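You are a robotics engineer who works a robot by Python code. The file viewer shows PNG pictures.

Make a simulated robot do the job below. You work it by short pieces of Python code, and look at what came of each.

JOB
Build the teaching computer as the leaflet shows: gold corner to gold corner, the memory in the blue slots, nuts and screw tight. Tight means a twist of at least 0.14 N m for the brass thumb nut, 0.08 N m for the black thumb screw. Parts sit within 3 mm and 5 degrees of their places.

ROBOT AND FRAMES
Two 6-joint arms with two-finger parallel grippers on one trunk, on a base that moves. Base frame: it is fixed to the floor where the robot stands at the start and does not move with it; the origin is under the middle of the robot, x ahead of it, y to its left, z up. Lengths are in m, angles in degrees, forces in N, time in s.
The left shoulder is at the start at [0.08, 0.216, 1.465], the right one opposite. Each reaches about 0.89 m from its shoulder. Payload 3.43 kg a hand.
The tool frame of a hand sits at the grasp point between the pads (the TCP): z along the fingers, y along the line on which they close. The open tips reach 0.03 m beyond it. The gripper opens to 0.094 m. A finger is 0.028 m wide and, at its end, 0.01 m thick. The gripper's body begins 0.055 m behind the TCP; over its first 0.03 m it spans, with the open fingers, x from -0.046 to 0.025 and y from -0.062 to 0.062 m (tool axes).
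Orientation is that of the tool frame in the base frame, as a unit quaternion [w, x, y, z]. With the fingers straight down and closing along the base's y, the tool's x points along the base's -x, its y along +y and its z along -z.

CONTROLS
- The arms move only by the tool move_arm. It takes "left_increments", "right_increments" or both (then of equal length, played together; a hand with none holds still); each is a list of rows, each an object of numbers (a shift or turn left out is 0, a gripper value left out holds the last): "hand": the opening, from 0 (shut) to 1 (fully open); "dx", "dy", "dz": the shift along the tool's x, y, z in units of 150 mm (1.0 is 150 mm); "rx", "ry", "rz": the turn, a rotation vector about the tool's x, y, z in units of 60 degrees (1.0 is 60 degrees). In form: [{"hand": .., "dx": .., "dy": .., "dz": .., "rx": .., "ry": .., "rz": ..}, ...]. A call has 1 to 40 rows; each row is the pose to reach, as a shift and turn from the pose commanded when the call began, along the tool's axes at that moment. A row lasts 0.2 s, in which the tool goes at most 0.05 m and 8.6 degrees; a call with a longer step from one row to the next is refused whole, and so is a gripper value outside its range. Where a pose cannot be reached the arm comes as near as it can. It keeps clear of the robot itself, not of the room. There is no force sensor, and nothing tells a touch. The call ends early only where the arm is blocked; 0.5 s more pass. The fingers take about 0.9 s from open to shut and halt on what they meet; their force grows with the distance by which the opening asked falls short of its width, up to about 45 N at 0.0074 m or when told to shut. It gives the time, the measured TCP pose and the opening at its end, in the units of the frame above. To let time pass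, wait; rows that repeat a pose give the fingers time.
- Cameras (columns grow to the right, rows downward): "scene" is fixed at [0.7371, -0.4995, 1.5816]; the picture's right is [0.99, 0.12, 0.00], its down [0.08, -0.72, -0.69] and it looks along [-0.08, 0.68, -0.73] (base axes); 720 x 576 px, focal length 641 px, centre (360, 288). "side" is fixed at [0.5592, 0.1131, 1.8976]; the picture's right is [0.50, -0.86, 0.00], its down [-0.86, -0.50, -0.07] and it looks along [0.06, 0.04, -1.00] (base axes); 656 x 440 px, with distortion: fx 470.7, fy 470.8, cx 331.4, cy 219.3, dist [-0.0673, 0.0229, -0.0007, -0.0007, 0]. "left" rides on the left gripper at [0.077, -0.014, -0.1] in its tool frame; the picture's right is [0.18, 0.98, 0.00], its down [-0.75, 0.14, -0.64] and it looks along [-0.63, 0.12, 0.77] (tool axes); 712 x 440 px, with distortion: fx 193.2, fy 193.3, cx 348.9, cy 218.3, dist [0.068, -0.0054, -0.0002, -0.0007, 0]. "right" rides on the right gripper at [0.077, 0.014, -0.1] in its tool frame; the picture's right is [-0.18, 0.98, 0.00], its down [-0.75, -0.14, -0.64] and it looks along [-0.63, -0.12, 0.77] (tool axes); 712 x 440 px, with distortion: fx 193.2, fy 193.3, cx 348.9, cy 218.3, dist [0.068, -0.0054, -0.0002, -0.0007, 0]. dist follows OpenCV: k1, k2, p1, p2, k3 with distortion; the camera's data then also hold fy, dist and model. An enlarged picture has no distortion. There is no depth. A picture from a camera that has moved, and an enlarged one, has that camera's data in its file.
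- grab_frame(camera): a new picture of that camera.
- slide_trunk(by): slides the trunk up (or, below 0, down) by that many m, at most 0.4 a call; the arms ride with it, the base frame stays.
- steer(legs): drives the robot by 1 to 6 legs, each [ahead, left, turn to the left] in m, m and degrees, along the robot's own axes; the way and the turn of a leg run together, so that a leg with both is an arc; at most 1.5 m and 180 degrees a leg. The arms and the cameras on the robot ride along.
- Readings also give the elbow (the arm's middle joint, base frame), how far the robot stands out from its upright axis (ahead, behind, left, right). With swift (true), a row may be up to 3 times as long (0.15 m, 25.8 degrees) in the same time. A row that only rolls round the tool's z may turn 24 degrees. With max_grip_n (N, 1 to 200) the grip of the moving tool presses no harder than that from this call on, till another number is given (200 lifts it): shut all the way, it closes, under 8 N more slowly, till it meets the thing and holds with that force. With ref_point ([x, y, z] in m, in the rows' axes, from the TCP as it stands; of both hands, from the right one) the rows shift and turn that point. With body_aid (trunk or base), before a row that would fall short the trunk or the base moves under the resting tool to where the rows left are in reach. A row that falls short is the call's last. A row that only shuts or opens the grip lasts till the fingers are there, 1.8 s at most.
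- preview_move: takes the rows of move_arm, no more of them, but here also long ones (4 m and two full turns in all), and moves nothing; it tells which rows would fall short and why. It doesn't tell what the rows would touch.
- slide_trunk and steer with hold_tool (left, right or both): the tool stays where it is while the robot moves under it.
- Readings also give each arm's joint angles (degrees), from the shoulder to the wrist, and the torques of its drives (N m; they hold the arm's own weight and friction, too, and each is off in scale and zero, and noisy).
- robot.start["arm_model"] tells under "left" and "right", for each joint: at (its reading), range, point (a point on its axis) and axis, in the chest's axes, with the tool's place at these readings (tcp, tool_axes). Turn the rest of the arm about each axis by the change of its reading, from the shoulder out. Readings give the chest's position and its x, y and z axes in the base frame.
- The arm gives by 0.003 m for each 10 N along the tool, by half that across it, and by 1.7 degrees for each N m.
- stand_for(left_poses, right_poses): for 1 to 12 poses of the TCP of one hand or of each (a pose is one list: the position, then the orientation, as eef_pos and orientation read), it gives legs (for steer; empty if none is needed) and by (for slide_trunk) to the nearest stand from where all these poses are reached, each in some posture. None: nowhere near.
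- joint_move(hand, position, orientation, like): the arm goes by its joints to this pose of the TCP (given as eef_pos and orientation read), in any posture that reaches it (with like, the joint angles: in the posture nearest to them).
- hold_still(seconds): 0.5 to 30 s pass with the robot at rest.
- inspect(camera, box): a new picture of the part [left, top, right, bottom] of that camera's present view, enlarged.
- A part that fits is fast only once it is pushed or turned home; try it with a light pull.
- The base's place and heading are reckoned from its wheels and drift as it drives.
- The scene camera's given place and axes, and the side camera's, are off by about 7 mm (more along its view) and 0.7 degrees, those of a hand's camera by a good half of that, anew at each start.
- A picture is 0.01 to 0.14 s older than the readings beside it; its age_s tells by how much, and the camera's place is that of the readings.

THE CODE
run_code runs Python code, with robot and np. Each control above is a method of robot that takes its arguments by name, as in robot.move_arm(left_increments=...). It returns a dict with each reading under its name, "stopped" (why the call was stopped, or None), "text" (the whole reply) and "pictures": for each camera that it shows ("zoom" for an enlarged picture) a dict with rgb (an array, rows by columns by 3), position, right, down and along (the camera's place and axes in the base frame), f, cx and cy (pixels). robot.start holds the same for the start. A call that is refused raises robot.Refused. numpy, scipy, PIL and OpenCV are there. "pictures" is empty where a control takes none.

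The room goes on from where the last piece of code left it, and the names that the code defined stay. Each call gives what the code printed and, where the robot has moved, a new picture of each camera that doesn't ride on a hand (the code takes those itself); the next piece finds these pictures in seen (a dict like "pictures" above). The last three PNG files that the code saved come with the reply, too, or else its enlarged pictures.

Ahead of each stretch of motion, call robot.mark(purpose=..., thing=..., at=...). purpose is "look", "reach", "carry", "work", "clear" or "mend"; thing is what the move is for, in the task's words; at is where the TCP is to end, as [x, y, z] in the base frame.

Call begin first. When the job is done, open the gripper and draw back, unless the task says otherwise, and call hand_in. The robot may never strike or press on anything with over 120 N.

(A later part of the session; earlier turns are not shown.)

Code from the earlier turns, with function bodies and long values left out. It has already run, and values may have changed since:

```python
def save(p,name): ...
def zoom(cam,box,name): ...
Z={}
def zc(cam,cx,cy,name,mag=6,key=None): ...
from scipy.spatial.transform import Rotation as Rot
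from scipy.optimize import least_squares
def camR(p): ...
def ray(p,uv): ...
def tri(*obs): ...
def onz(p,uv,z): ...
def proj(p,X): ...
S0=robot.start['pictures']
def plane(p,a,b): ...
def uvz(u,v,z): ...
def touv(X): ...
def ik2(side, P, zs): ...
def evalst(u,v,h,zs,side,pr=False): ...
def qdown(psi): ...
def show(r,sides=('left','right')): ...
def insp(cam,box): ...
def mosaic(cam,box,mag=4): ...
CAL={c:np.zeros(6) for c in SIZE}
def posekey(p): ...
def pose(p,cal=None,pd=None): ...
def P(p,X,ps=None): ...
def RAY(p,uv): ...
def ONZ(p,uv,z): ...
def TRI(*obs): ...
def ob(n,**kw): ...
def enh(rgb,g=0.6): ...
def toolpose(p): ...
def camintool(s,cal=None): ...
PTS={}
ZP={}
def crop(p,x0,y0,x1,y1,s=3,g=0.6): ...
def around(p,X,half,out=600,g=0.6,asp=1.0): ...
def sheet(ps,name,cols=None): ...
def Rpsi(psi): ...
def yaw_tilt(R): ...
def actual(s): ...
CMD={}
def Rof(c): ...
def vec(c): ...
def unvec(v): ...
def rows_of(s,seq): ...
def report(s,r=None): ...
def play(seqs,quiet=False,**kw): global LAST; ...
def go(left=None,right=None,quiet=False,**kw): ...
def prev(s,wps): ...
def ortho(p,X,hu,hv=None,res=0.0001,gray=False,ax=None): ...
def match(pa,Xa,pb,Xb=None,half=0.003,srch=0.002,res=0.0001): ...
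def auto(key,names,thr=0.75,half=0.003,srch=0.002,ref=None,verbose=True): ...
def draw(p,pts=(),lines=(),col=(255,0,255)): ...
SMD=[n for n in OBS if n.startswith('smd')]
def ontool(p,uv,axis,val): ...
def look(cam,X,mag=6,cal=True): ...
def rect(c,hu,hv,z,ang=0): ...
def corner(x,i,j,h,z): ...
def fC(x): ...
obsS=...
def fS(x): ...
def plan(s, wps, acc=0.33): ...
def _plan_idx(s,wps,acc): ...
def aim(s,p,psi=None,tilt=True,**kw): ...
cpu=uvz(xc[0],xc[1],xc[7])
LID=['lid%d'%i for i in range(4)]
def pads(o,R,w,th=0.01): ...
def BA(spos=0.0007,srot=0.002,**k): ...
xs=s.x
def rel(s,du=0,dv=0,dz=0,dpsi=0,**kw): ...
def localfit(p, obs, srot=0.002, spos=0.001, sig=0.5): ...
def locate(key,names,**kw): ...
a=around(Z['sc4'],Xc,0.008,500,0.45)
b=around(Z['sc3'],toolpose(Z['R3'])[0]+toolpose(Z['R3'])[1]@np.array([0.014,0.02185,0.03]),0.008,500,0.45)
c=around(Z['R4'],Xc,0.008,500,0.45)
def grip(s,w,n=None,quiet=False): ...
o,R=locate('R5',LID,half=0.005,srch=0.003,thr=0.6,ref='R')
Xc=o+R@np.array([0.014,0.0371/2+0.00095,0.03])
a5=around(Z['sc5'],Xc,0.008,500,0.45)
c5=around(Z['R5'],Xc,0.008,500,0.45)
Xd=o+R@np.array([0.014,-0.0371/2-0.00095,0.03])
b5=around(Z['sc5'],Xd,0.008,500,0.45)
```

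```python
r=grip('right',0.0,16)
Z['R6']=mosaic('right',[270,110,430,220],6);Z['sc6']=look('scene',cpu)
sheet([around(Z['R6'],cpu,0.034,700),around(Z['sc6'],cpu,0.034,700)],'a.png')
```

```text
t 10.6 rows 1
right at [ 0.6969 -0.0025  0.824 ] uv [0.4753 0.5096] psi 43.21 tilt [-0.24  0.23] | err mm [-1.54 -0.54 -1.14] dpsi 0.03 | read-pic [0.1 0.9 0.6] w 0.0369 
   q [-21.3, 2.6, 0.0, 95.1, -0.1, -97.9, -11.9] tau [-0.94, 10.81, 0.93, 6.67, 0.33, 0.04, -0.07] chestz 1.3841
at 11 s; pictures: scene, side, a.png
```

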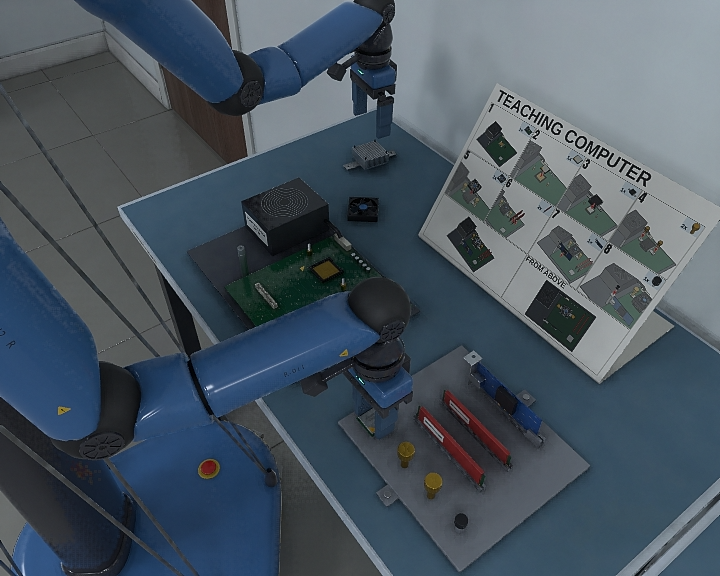

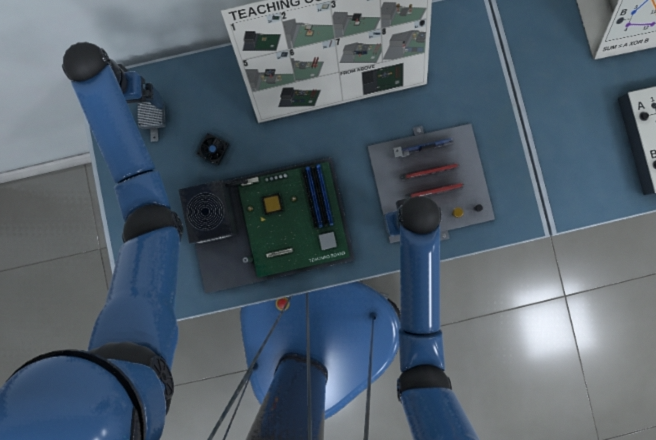

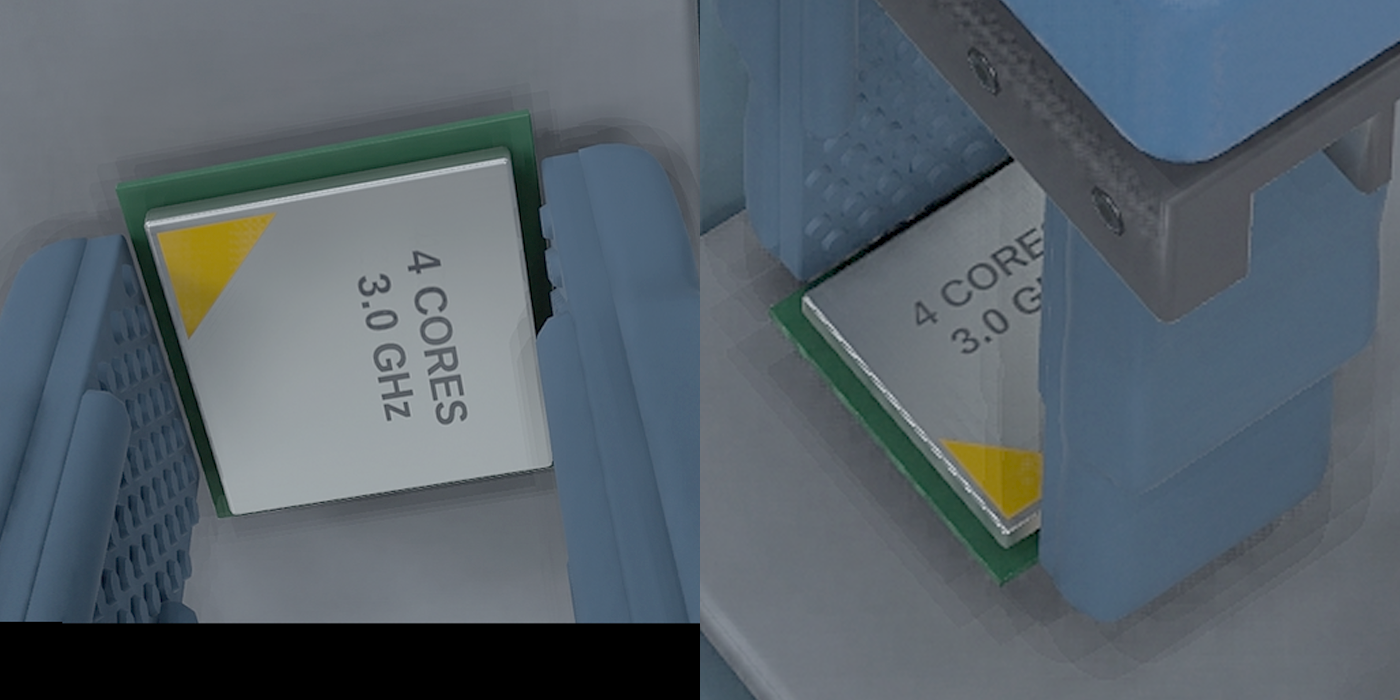

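```python
sock=uvz(xs[0],xs[1],xs[5])
robot.mark(purpose='carry',thing='processor',at=[float(sock[0]),float(sock[1]),0.8365])
r=go(right=[rel('right',0,0,0.025,v=0.012)])
Z['R7']=mosaic('right',[270,110,430,220],6);Z['sc7']=look('scene',cpu+[0,0,0.025])
sheet([around(Z['R7'],cpu+[0,0,0.025],0.034,600),around(Z['sc7'],cpu+[0,0,0.02],0.04,600)],'a.png')
```

```text
t 11.6 rows 3
right at [ 0.6968 -0.0002  0.8485] uv [0.4736 0.5111] psi 43.23 tilt [-0.28  0.13] | err mm [-1.57  1.71 -1.65] dpsi 0.05 | read-pic [1.2 0.  2.7] w 0.0368 
   q [-21.5, 2.8, 0.0, 99.5, -0.1, -102.5, -11.7] tau [-0.72, 10.33, 0.04, 7.58, 0.3, 0.0, -0.01] chestz 1.384
at 12 s; pictures: scene, side, a.png
```

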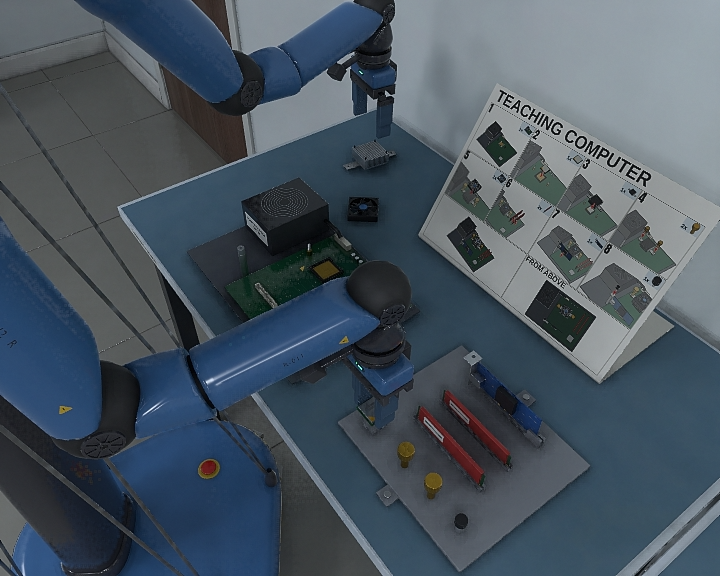

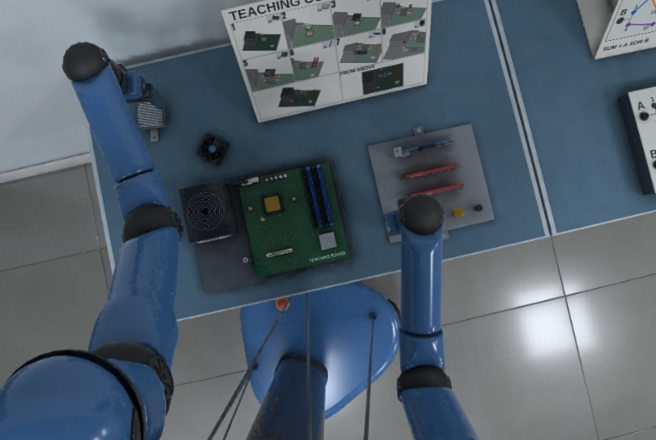

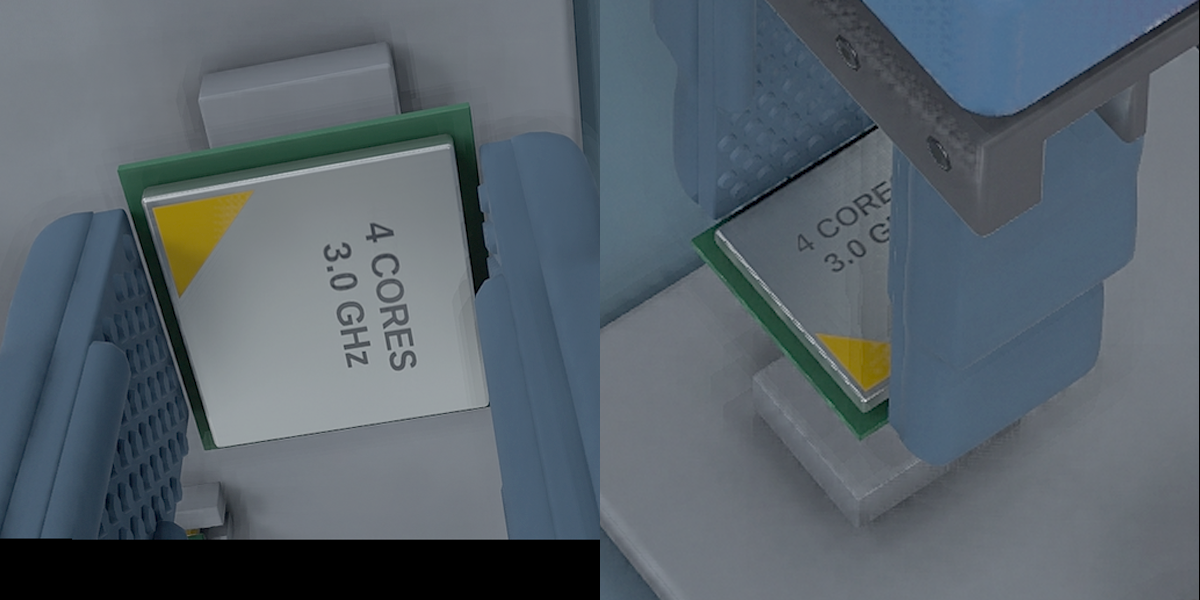

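```python
tp=uvz(xs[0]-0.0006,xs[1],0.846)
W=[dict(p=uvz(0.47,0.513,0.885),r=0.03),dict(p=uvz(xs[0]+0.003,xs[1]-0.001,0.885),psi=-46.75,r=0.03),dict(p=tp,v=0.015)]
prev('right',W)
r=go(right=W)
Z['R8']=mosaic('right',[200,20,500,230],6);Z['sc8']=look('scene',sock+[0,0,0.01])
o,R=locate('R8',SMD,srch=0.003)
sheet([around(Z['R8'],sock+[0,0,0.005],0.045,800),around(Z['sc8'],sock+[0,0,0.005],0.04,800)],'a.png')
```

```text
16 every row is in reach
t 15.0 rows 16
right at [0.5839 0.2824 0.8445] uv [0.1895 0.6203] psi -46.81 tilt [-0.27  0.12] | err mm [ 0.13  0.19 -1.48] dpsi -0.06 | read-pic [-0.4  1.3  1. ] w 0.0368 
   q [-57.0, 28.0, 0.0, 63.0, -0.1, -91.3, 113.7] tau [-0.51, 18.65, 0.42, 7.21, 0.26, 0.11, -0.09] chestz 1.3841
R8 39 mean shift mm [0.7  0.12] sd [0.06 0.19] []
localfit n 39 rms 0.15 corr [-0.1  -0.13  0.06] [-1.    0.41 -0.65] tool uvz [0.1888 0.62   0.8441] yaw/tilt -46.74 [-0.37 -0.01]
at 15 s; pictures: scene, side, a.png
```

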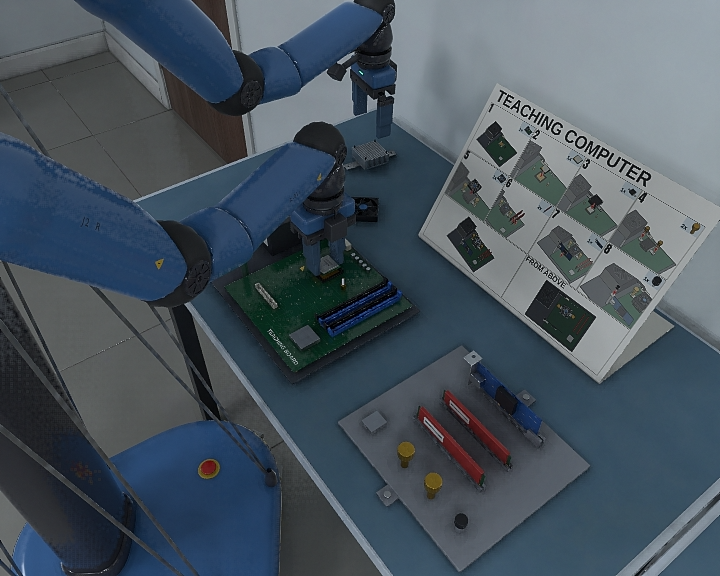

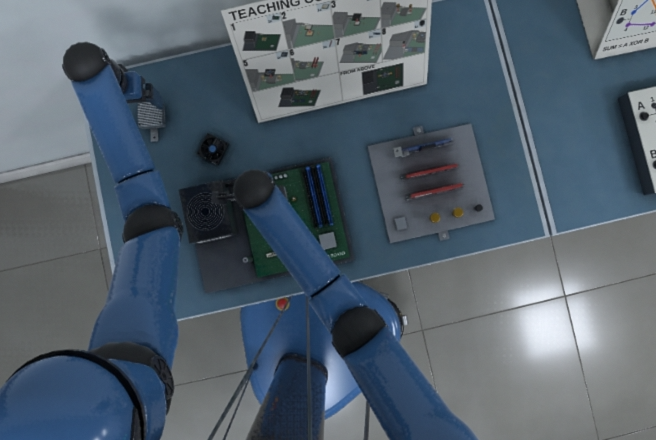

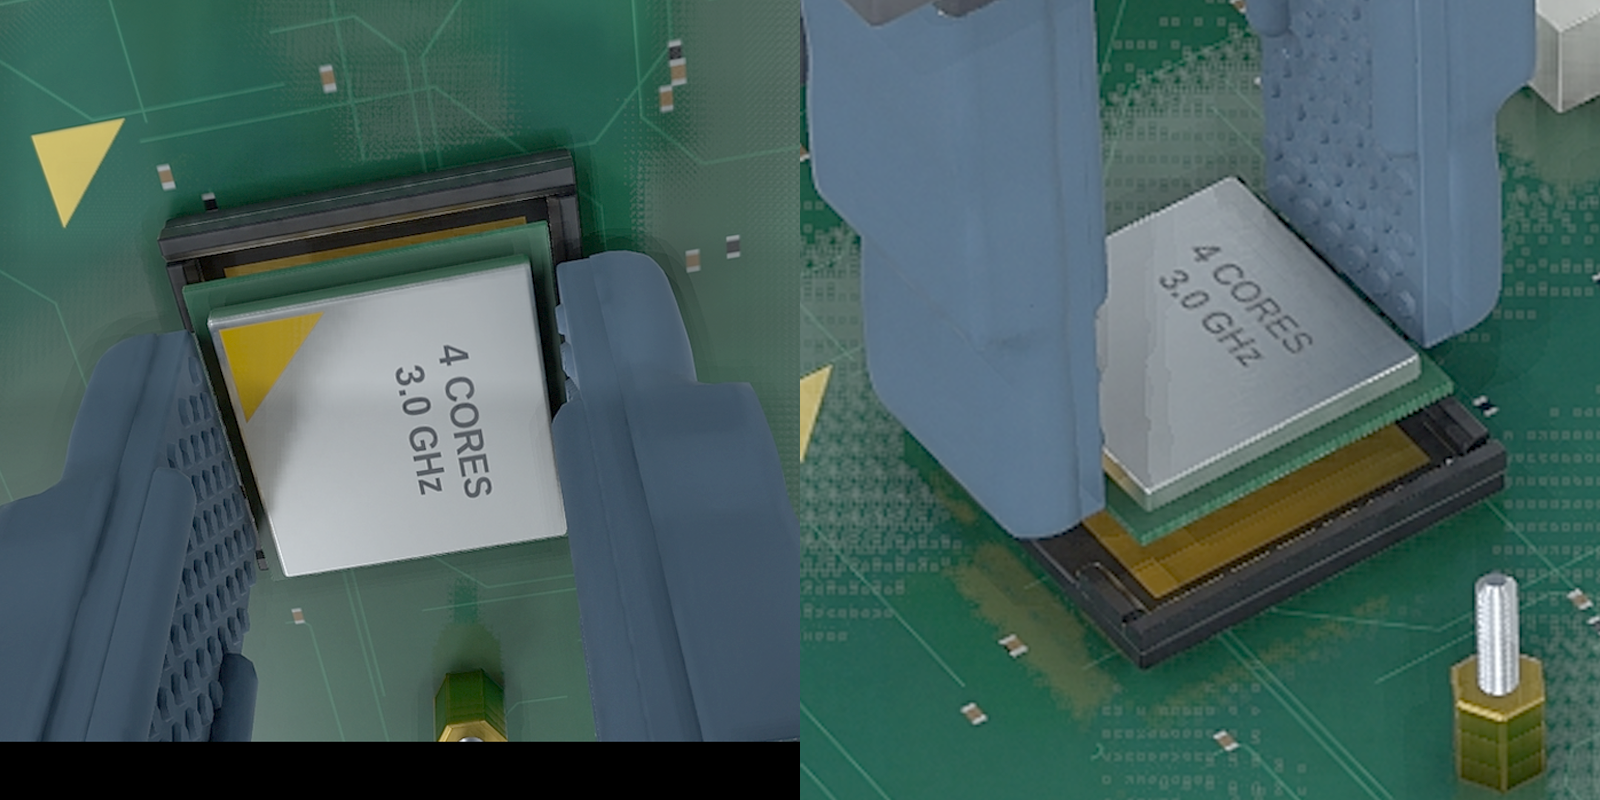

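```python
E8=around(Z['R8'],sock+[0,0,0.005],0.045,800);F8=around(Z['sc8'],sock+[0,0,0.005],0.04,800)
rw=BA(verbose=False);print({c:(np.degrees(v[:3]).round(2),(1000*v[3:]).round(1)) for c,v in CAL.items()},ZP)
obsS+=[(E8,'t',-1,-1,(160,241)),(E8,'t',-1,1,(574,168)),(E8,'g',-1,-1,(224,269)),(E8,'g',-1,1,(526,217))]
s=least_squares(fS,xs,x_scale=[1,1,100,1,1,1,1,1]);xs=s.x;print('sock',xs.round(5),s.fun.round(1)[-8:],s.fun.std())
def fitcpu(obs,x0):
    def f(x): return np.concatenate([P(p,corner(x,i,j,0.01875 if k[0]=='p' else 0.0165,x[3]+{'pt':0.0014,'lb':0.0014,'pb':0,'lt':0.0043}[k]))[0]-uv for p,k,i,j,uv in obs])
    s=least_squares(f,x0,x_scale=[1,1,100,1]);print('cpu',s.x.round(5),s.fun.round(1));return s.x
x8=fitcpu([(E8,'pt',-1,-1,(184,294)),(E8,'pt',-1,1,(549,229)),(E8,'pb',-1,-1,(186,287)),(E8,'pb',-1,1,(546,222)),(E8,'lt',-1,-1,(207,322)),(E8,'lt',-1,1,(533,264)),(E8,'lt',1,1,(567,535)),(E8,'lt',1,-1,(285,577)),
(F8,'pt',1,-1,(342,535)),(F8,'pt',1,1,(654,382)),(F8,'pb',1,-1,(343,545)),(F8,'pb',1,1,(654,392)),(F8,'lt',1,-1,(349,493)),(F8,'lt',1,1,(620,359)),(F8,'lt',-1,1,(433,176))],[.19,.62,0,.812])
print('offset mm',1000*(x8[:2]-xs[:2]),x8[2]-xs[2],'height over floor',x8[3]-xs[5],'tool',touv(toolpose(E8)[0]),'cmd',touv(CMD['right']['p']))
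```

```text
{'scene': (array([ 0.48,  0.03, -0.19]), array([-2.5, -0.5,  2.8])), 'side': (array([-0.38,  0.09, -0.01]), array([ 3.6,  4.1, -1.2])), 'left': (array([-0.18, -0.12, -0.18]), array([-3.9,  0.8, -6.6])), 'right': (array([-0.11, -0.03,  0.09]), array([ 1.3,  3.3, -3. ]))} {'board': np.float64(0.800940945952847), 'lid': np.float64(0.7975197509952936)}
sock [0.1902 0.6201 0.1346 0.0166 0.0218 0.8039 0.8065 0.8016] [-0.9  0.3 -2.7  0.  -1.5 -0.5 -0.6 -1.4] 1.1523002767855963
cpu [0.1894 0.6201 0.291  0.8135] [-1.6 -2.2 -0.4 -1.5 -1.9 -1.2  1.5 -0.2 -0.4 -0.8 -2.3  1.2  0.8  1.5 -0.6  1.6 -0.1  3.1  1.2 -1.1 -0.6  3.2  1.5 -1.  -2.1  1.5  3.1 -2.5  2.5 -3.3]
offset mm [-0.8511 -0.0594] 0.1565021250620361 height over floor 0.009578724686781448 tool [0.189  0.6201 0.844 ] cmd [0.1895 0.6201 0.846 ]
at 15 s; pictures: none, as the robot has not moved
```

```python
print('pad corner by scene', [ (touv(ONZ(F8,(625,347),z))-[x8[0],x8[1],x8[3]]).round(4) for z in(0.814,0.815,0.816)])
r=go(right=[rel('right',0.00085,0.0,-0.0070,-0.1,v=0.004)])
Z['R9']=mosaic('right',[230,60,470,220],6);Z['sc9']=look('scene',sock+[0,0,0.01])
o,R=locate('R9',SMD,srch=0.003)
E9=around(Z['R9'],sock+[0,0,0.003],0.032,800);F9=around(Z['sc9'],sock+[0,0,0.003],0.032,800)
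o8,R8=toolpose(E8);cin=R8.T@(uvz(x8[0],x8[1],x8[3])-o8);c9=o+R@cin;print('cpu in tool',cin,'cpu now',touv(c9),'off',1000*(touv(c9)-xs[[0,1,5]]))
L=[rect(c9,.01875,.01875,c9[2]+0.0014,xs[2])]
sheet([draw(E9,lines=L),draw(F9,lines=L)],'a.png')
```

```text
pad corner by scene [array([0.0121, 0.0197, 0.0005]), array([0.013 , 0.0191, 0.0015]), array([0.0139, 0.0185, 0.0025])]
t 15.9 rows 2
right at [0.582  0.2839 0.8377] uv [0.1871 0.6199] psi -46.64 tilt [-0.25  0.05] | err mm [-2.33  2.27 -1.35] dpsi 0.21 | read-pic [-0.3 -0.1  0.5] w 0.0368 
   q [-57.0, 27.8, 0.0, 62.1, -0.1, -90.2, 113.6] tau [-0.07, 19.07, 0.73, 6.68, 0.3, 0.06, -0.1] chestz 1.3841
R9 27 mean shift mm [-1.98  0.78] sd [0.06 0.02] []
localfit n 27 rms 0.08 corr [ 0.04 -0.   -0.04] [ 0.81 -2.12 -0.  ] tool uvz [0.1892 0.6191 0.8376] yaw/tilt -46.68 [-0.21  0.05]
cpu in tool [-0.0003  0.0002  0.0305] cpu now [0.1895 0.6191 0.8071] off [-0.6677 -0.999   3.1767]
at 16 s; pictures: scene, side, a.png
```

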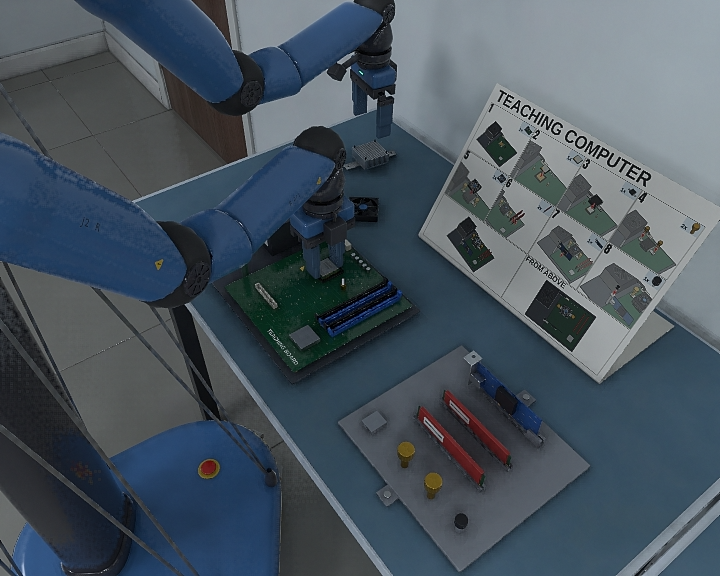

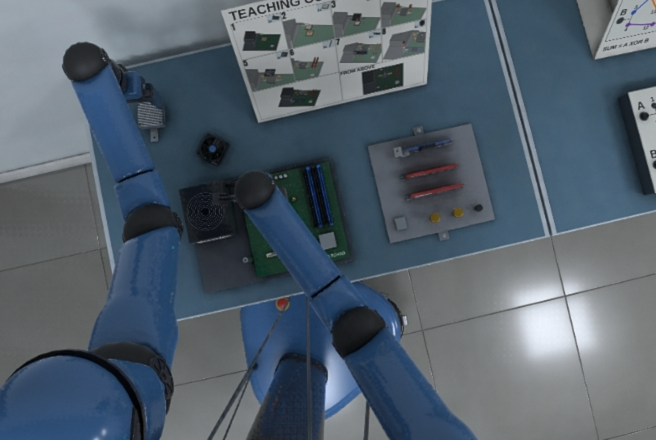

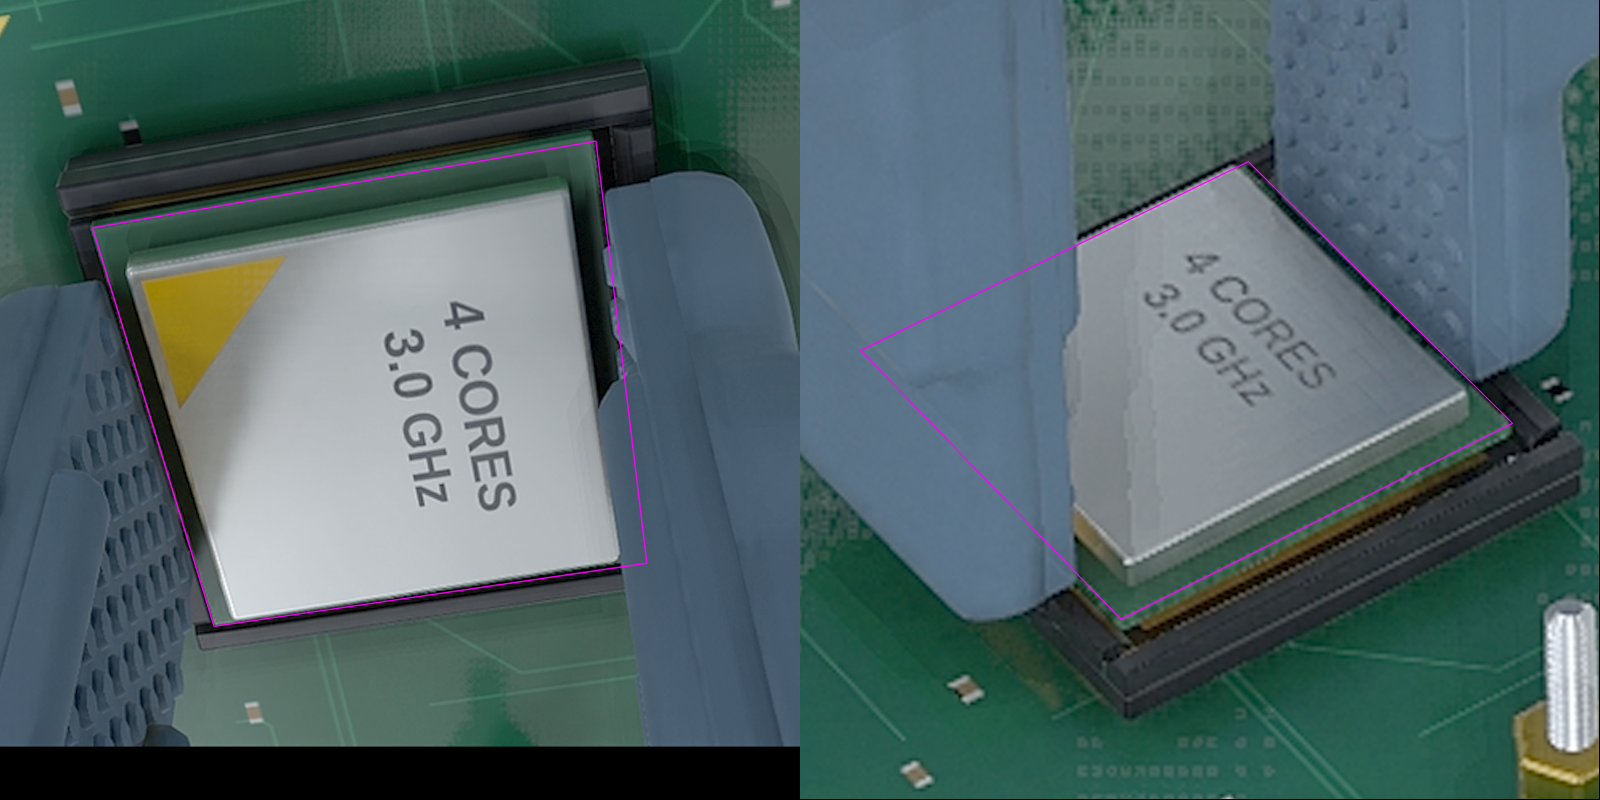

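```python
def cpucheck(k):
    Z['R'+k]=mosaic('right',[230,60,470,220],6);Z['sc'+k]=look('scene',sock+[0,0,0.01])
    o,R=locate('R'+k,SMD,srch=0.003)
    E9=around(Z['R'+k],sock+[0,0,0.003],0.032,700);F9=around(Z['sc'+k],sock+[0,0,0.003],0.032,700)
    c9=o+R@cin;print('cpu now',touv(c9),'off',1000*(touv(c9)-xs[[0,1,5]]))
    L=[rect(c9,.01875,.01875,c9[2]+0.0014,xs[2])]
    sheet([draw(E9,lines=L),draw(F9,lines=L)],'a.png')
cin=cin+[0,-0.00015,0]
r=go(right=[rel('right',0.0007,0.0010,-0.0012,0,v=0.004)])
cpucheck('10')
```

```text
t 16.4 rows 1
right at [0.5851 0.2838 0.837 ] uv [0.1893 0.6222] psi -46.69 tilt [-0.25 -0.01] | err mm [-0.4   2.07 -0.8 ] dpsi 0.16 | read-pic [ 0.2 -0.2 -0.3] w 0.0368 
   q [-56.8, 28.1, 0.0, 61.6, -0.1, -89.8, 113.4] tau [-0.25, 18.95, 0.76, 7.18, 0.3, 0.09, -0.04] chestz 1.3841
R10 27 mean shift mm [-0.67  1.39] sd [0.05 0.09] []
localfit n 27 rms 0.07 corr [0.05 0.06 0.01] [-0.42 -1.66 -0.15] tool uvz [0.1901 0.6208 0.8367] yaw/tilt -46.68 [-0.21  0.05]
cpu now [0.1905 0.6207 0.8062] off [0.2525 0.5369 2.3171]
at 16 s; pictures: scene, side, a.png
```

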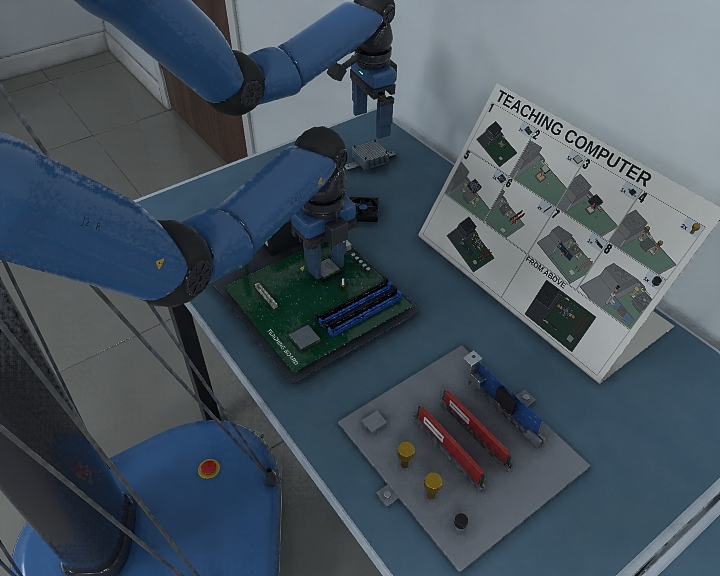

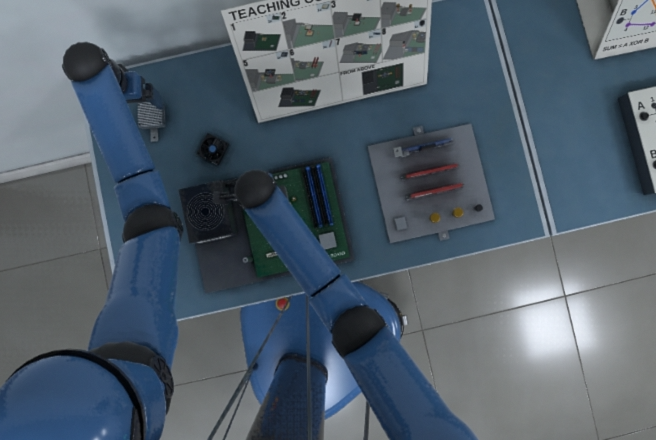

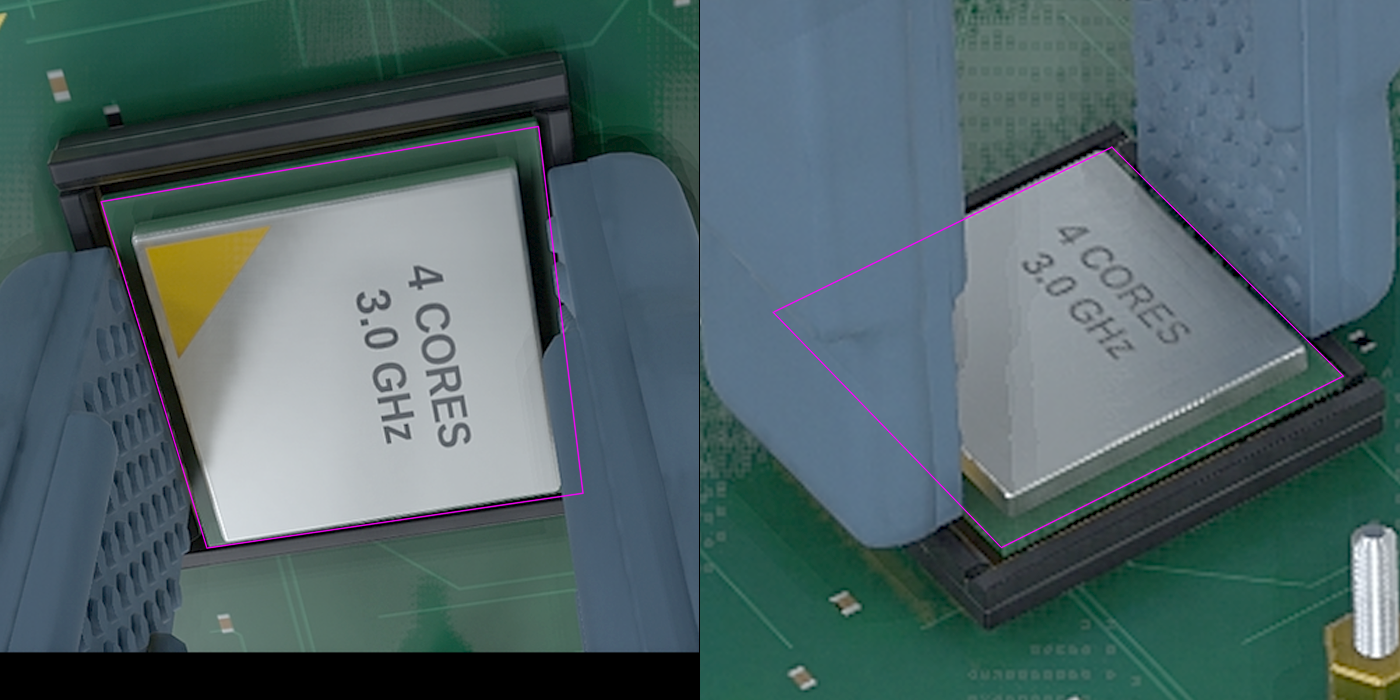

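```python
c=dict(CMD['right']);c['p']=c['p']+uvz(-0.0001,-0.0002,-0.0006)
r=play({'right':[c,dict(c,w=0.046)]})
Z['R11']=mosaic('right',[230,60,470,220],6);Z['sc11']=look('scene',sock+[0,0,0.01])
o,R=locate('R11',SMD,srch=0.003)
E9=around(Z['R11'],sock+[0,0,0.003],0.032,700);F9=around(Z['sc11'],sock+[0,0,0.003],0.032,700)
c9=uvz(xs[0],xs[1],xs[5]);L=[rect(c9,.0165,.0165,c9[2]+0.0043,xs[2])]
sheet([draw(E9,lines=L),draw(F9,lines=L)],'a.png')
```

```text
t 17.1 rows 2
right at [0.5836 0.2826 0.8378] uv [0.1892 0.6203] psi -46.63 tilt [-0.24  0.03] | err mm [-1.68  0.89  0.55] dpsi 0.22 | read-pic [-0.6 -0.3  0.4] w 0.0457 
   q [-56.8, 27.8, 0.0, 61.9, -0.1, -90.0, 113.5] tau [-0.2, 18.48, 0.91, 7.29, 0.39, 0.07, -0.07] chestz 1.3841
R11 28 mean shift mm [-0.7   0.63] sd [0.24 0.36] []
localfit n 28 rms 0.15 corr [ 0.06 -0.   -0.05] [ 0.11 -1.57 -0.95] tool uvz [0.1903 0.6193 0.8367] yaw/tilt -46.68 [-0.18  0.03]
at 17 s; pictures: scene, side, a.png
```

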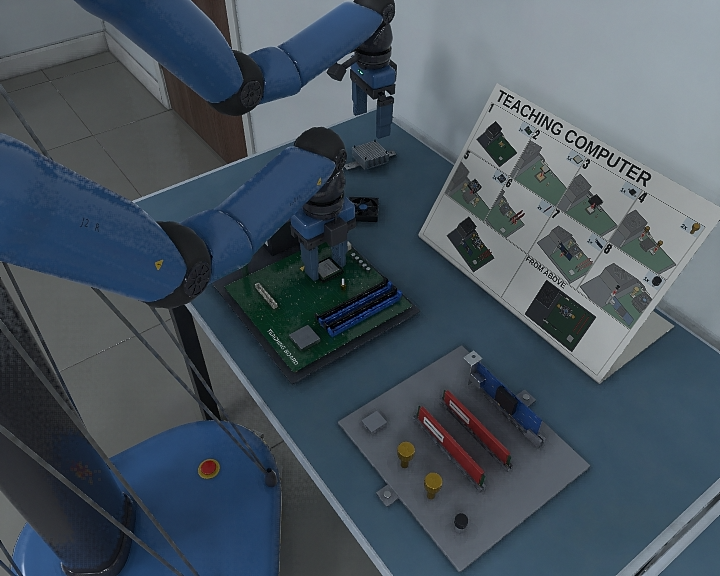

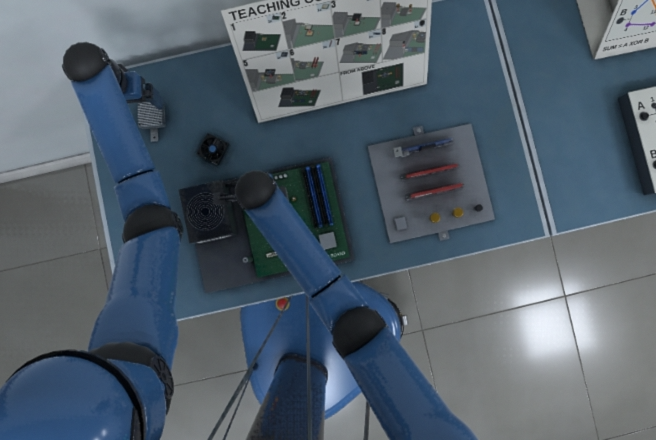

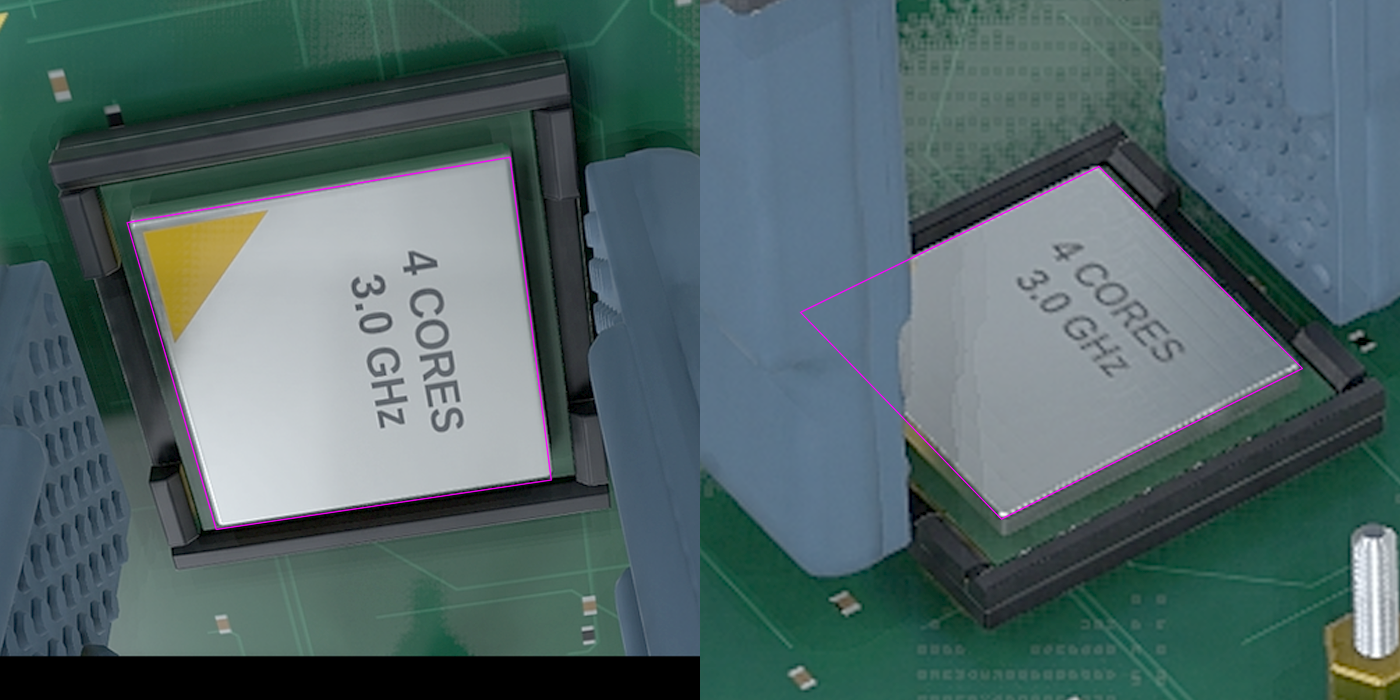

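```python
rw=BA(verbose=False)
Z['R11s']=look('right',PTS['stud1']);Z['R11t']=look('right',PTS['stud2'])
S1=[around(Z['R11s'],PTS['stud1']-[0,0,0.008],0.012,400),around(Z['sc_sock'],PTS['stud1']-[0,0,0.008],0.012,400),around(Z['si_sock'],PTS['stud1']-[0,0,0.008],0.012,400),
    around(Z['R11t'],PTS['stud2']-[0,0,0.008],0.012,400),around(Z['sc_sock'],PTS['stud2']-[0,0,0.008],0.012,400),around(Z['si_sock'],PTS['stud2']-[0,0,0.008],0.012,400)]
sheet(S1,'a.png',3)
hs=(PTS['hsF']+PTS['hsB'])/2
Z['L2c']=mosaic('left',[290,60,420,200],6)
H1=around(Z['L2c'],hs+[0,0,0.008],0.066,800);H2=around(Z['sc_hs'],hs+[0,0,0.008],0.066,800)
sheet([H1,H2],'b.png');print(PTS['hsF'],PTS['hsB'])
```

```text
[0.5793 0.6162 0.7852] [0.6646 0.6757 0.7858]
at 17 s; pictures: a.png, b.png
```

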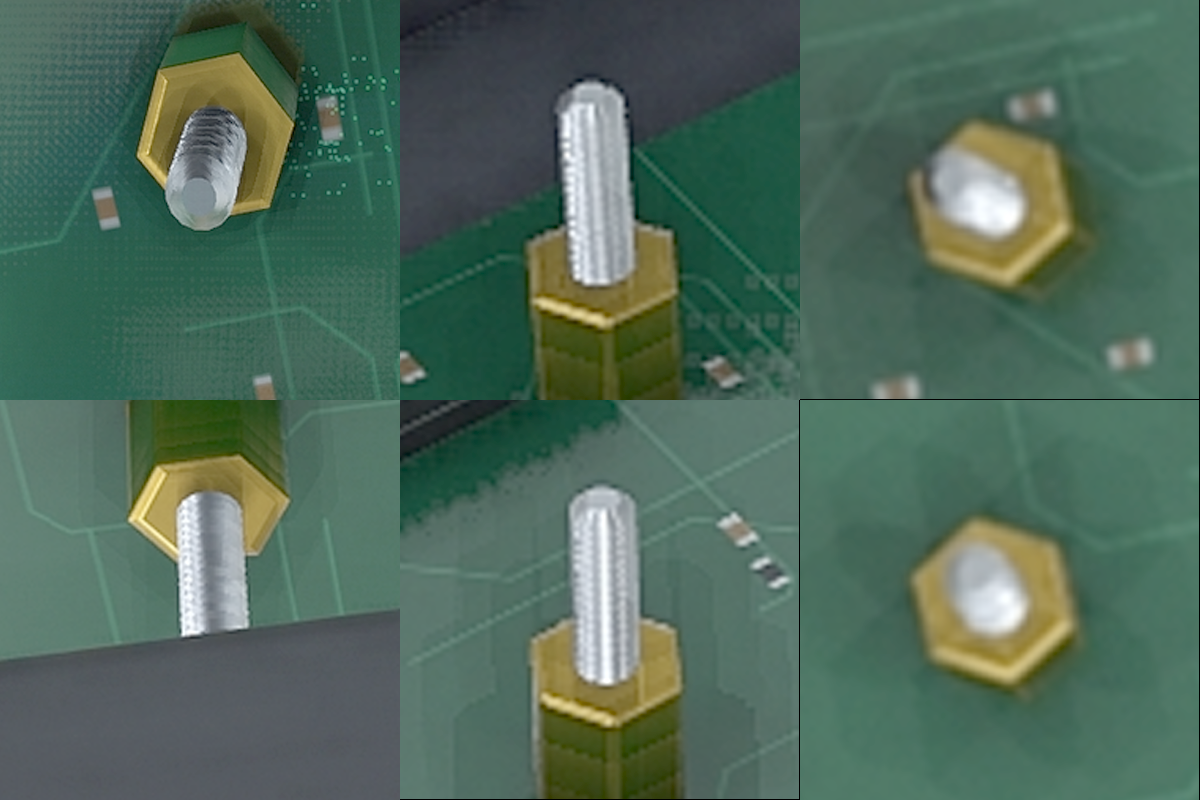

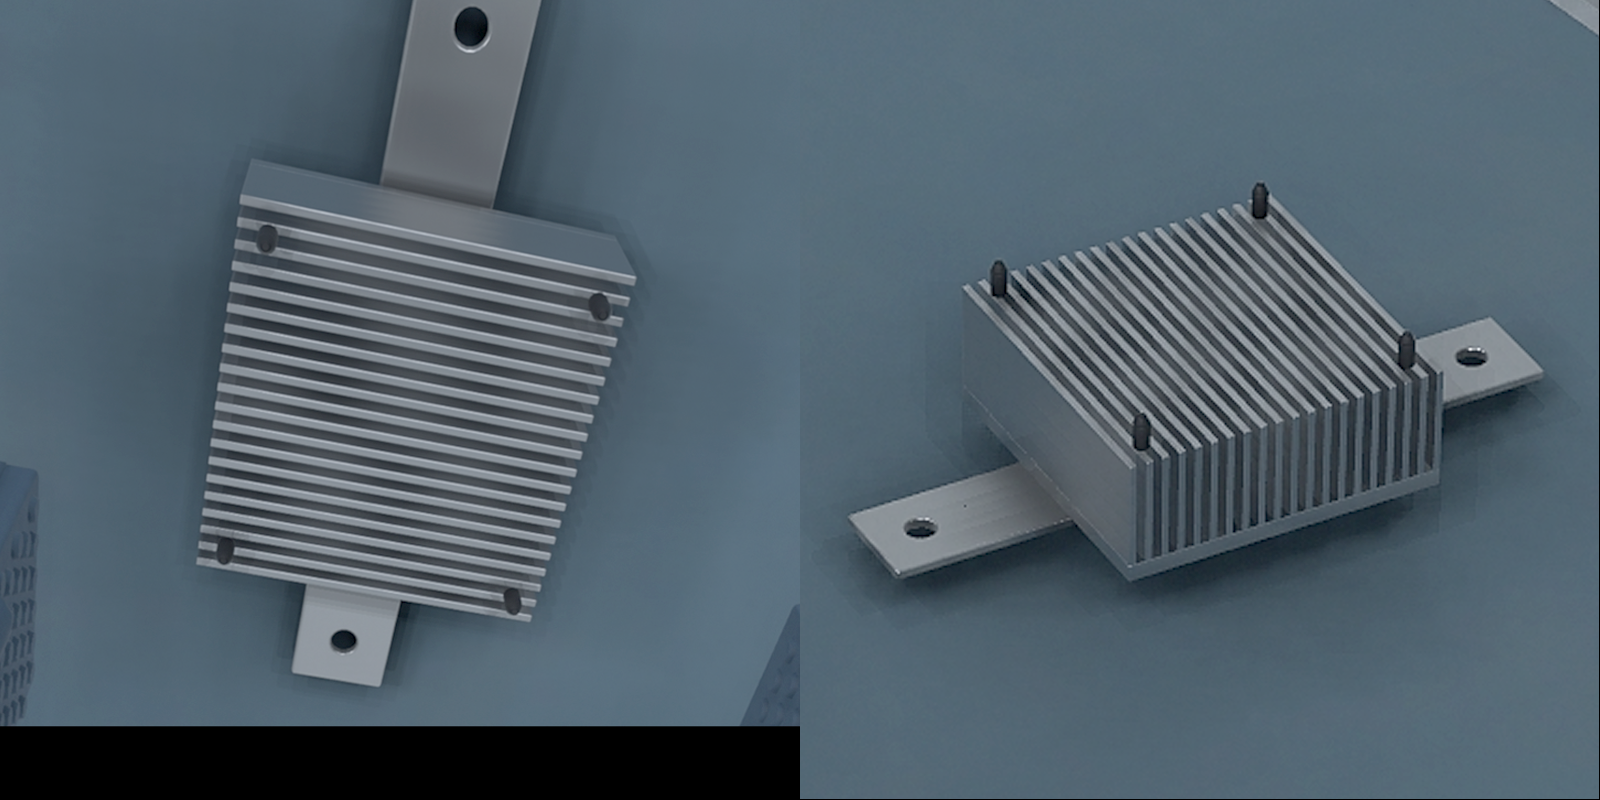

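```python
X,e=TRI((S1[0],(198,198)),(S1[1],(192,92)));st1=X;print('st1 tip',touv(X),e)
X,e=TRI((S1[0],(217,137)),(S1[1],(203,268)),(S1[2],(192,203)));sb1=X;print('st1 base',touv(X),e)
X,e=TRI((S1[3],(210,113)),(S1[4],(207,268)),(S1[5],(194,200)));sb2=X;print('st2 base',touv(X),e, 'tip',touv(ONZ(S1[4],(202,97),st1[2])))
Z['H1']=H1;Z['H2']=H2
hp={'hT0':((240,198),(333,467)),'hT1':((636,277),(163,287)),'hT2':((530,621),(474,198)),'hT3':((197,564),(644,373)),'hB0':((252,160),(330,581)),'hB1':((617,237),(163,394)),
'hP0':((267,243),(342,413)),'hP1':((602,311),(199,261)),'hP2':((514,607),(460,183)),'hP3':((224,556),(607,332)),'hH0':((472,29),(121,528)),'hH1':((344,641),(671,356))}
HP={}
for n,(a,b) in hp.items(): HP[n],e=TRI((H1,a),(H2,b));print(n,HP[n],e)
hs=(HP['hH0']+HP['hH1'])/2;d=HP['hH1']-HP['hH0'];hs_ang=np.degrees(np.arctan2(d[1],d[0]));print(hs,hs_ang,np.linalg.norm(d))
Q=Rot.from_euler('z',hs_ang,degrees=True).as_matrix()
for n in HP: print(n,(1000*Q.T@(HP[n]-hs)).round(1))
print('hole dia',np.linalg.norm(ONZ(H1,(454,28),hs[2])-ONZ(H1,(490,32),hs[2])),'stud dia',np.linalg.norm(ONZ(S1[0],(166,195),st1[2]-0.001)-ONZ(S1[0],(234,200),st1[2]-0.001)))
print('table z',TRI((Z['L1'],(727,649)),(dict(S0['scene'],cam='scene'),(419,236))))
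print('L tool',toolpose(Z['L2']),CMD['left'])
print('PSU top', [touv(TRI((Z['sc_fan'],(153,264)),(Z['L0_board'],(572,364)))[0])])
```

```text
st1 tip [0.1375 0.6206 0.8257] [0.06, 0.06]
st1 base [0.1374 0.6206 0.8113] [0.09, 0.07, 0.11]
st2 base [0.2418 0.6207 0.8114] [0.1, 0.12, 0.1] tip [0.2416 0.6207 0.8257]
hT0 [0.6151 0.6056 0.8076] [0.22, 0.22]
hT1 [0.5816 0.6526 0.8077] [0.17, 0.17]
hT2 [0.6295 0.6866 0.8064] [0.36, 0.36]
hT3 [0.6624 0.6387 0.807 ] [0.12, 0.12]
hB0 [0.6149 0.6055 0.7855] [0.13, 0.13]
hB1 [0.5814 0.6529 0.7866] [0.13, 0.13]
hP0 [0.6155 0.6115 0.8137] [0.54, 0.54]
hP1 [0.5876 0.6507 0.8144] [0.38, 0.38]
hP2 [0.6276 0.6789 0.814 ] [0.56, 0.56]
hP3 [0.6556 0.6393 0.8135] [0.67, 0.67]
hH0 [0.5793 0.6161 0.7854] [0.03, 0.03]
hH1 [0.6644 0.6753 0.7857] [0.18, 0.18]
[0.6219 0.6457 0.7856] 34.84644746661725 0.10368855523163915
hT0 [-28.5 -29.   22. ]
hT1 [-29.1  28.7  22.1]
hT2 [29.6 29.2 20.8]
hT3 [ 29.3 -28.9  21.4]
hB0 [-28.7 -28.9  -0.1]
hB1 [-29.1  29.    1. ]
hP0 [-24.8 -24.5  28.2]
hP1 [-25.2  23.7  28.8]
hP2 [23.7 24.  28.4]
hP3 [ 24.  -24.5  28. ]
hH0 [-51.8   0.   -0.2]
hH1 [51.8 -0.   0.2]
hole dia 0.005245700756070689 stud dia 0.0038677540626858853
table z (array([0.7392, 0.4163, 0.7813]), [0.12, 0.12])
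L tool (array([0.6229, 0.6463, 0.8999]), array([[-0.8167, -0.5771, -0.0029],
       [-0.5771,  0.8167, -0.0012],
       [ 0.0031,  0.0008, -1.    ]])) {'p': array([0.6218, 0.6456, 0.9   ]), 'psi': 35.28577677359224, 'w': 0.085, 't': array([0., 0.])}
PSU top [array([0.0926, 0.6941, 0.8523])]
at 17 s; pictures: none, as the robot has not moved
```

```python
nut1=PTS['nut1'].copy();print(touv(nut1))
WR=[dict(p=CMD['right']['p']+[0,0,0.055],r=0.025),dict(p=np.r_[nut1[:2],0.885],psi=175,w=0.04)]
WL=[dict(p=np.array([0.6214,0.6454,0.822]),psi=34.9,w=0.072,v=0.02)]
prev('right',WR);prev('left',WL)
robot.mark(purpose='reach',thing='cooler (left hand); the right hand clears toward the brass thumb nut',at=[0.6214,0.6454,0.822])
r=go(left=WL,right=WR)
Z['L3']=mosaic('left',[250,20,470,240],6);Z['scL3']=look('scene',hs)
sheet([around(Z['L3'],hs+[0,0,0.008],0.075,800),around(Z['scL3'],hs+[0,0,0.008],0.07,800)],'a.png')
```

```text
[0.5506 0.5058 0.8262]
32 every row is in reach
5 every row is in reach
t 23.8 rows 32
left at [0.621  0.647  0.8212] uv [-0.0528  0.8953] psi 34.72 tilt [-0.16 -0.2 ] | err mm [-0.36  1.62 -0.76] dpsi -0.18 | read-pic [ 0.6 -0.7  0.7] w 0.0721 
   q [42.7, 29.0, 0.0, 57.0, 0.2, -86.0, -18.0] tau [0.23, 16.59, 0.37, 8.57, 0.12, 0.03, -0.14] chestz 1.3841
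right at [ 0.743  -0.0587  0.8856] uv [0.5479 0.5053] psi 174.89 tilt [0.11 0.07] | err mm [-2.27  1.59  0.63] dpsi -0.11 | read-pic [ 0.  -0.3  0.3] w 0.0397 
   q [-10.4, 6.0, 0.0, 102.0, 0.1, -108.0, -154.4] tau [-0.06, 10.64, 0.59, 7.23, 0.24, 0.04, -0.05] chestz 1.3841
at 24 s; pictures: scene, side, a.png
```

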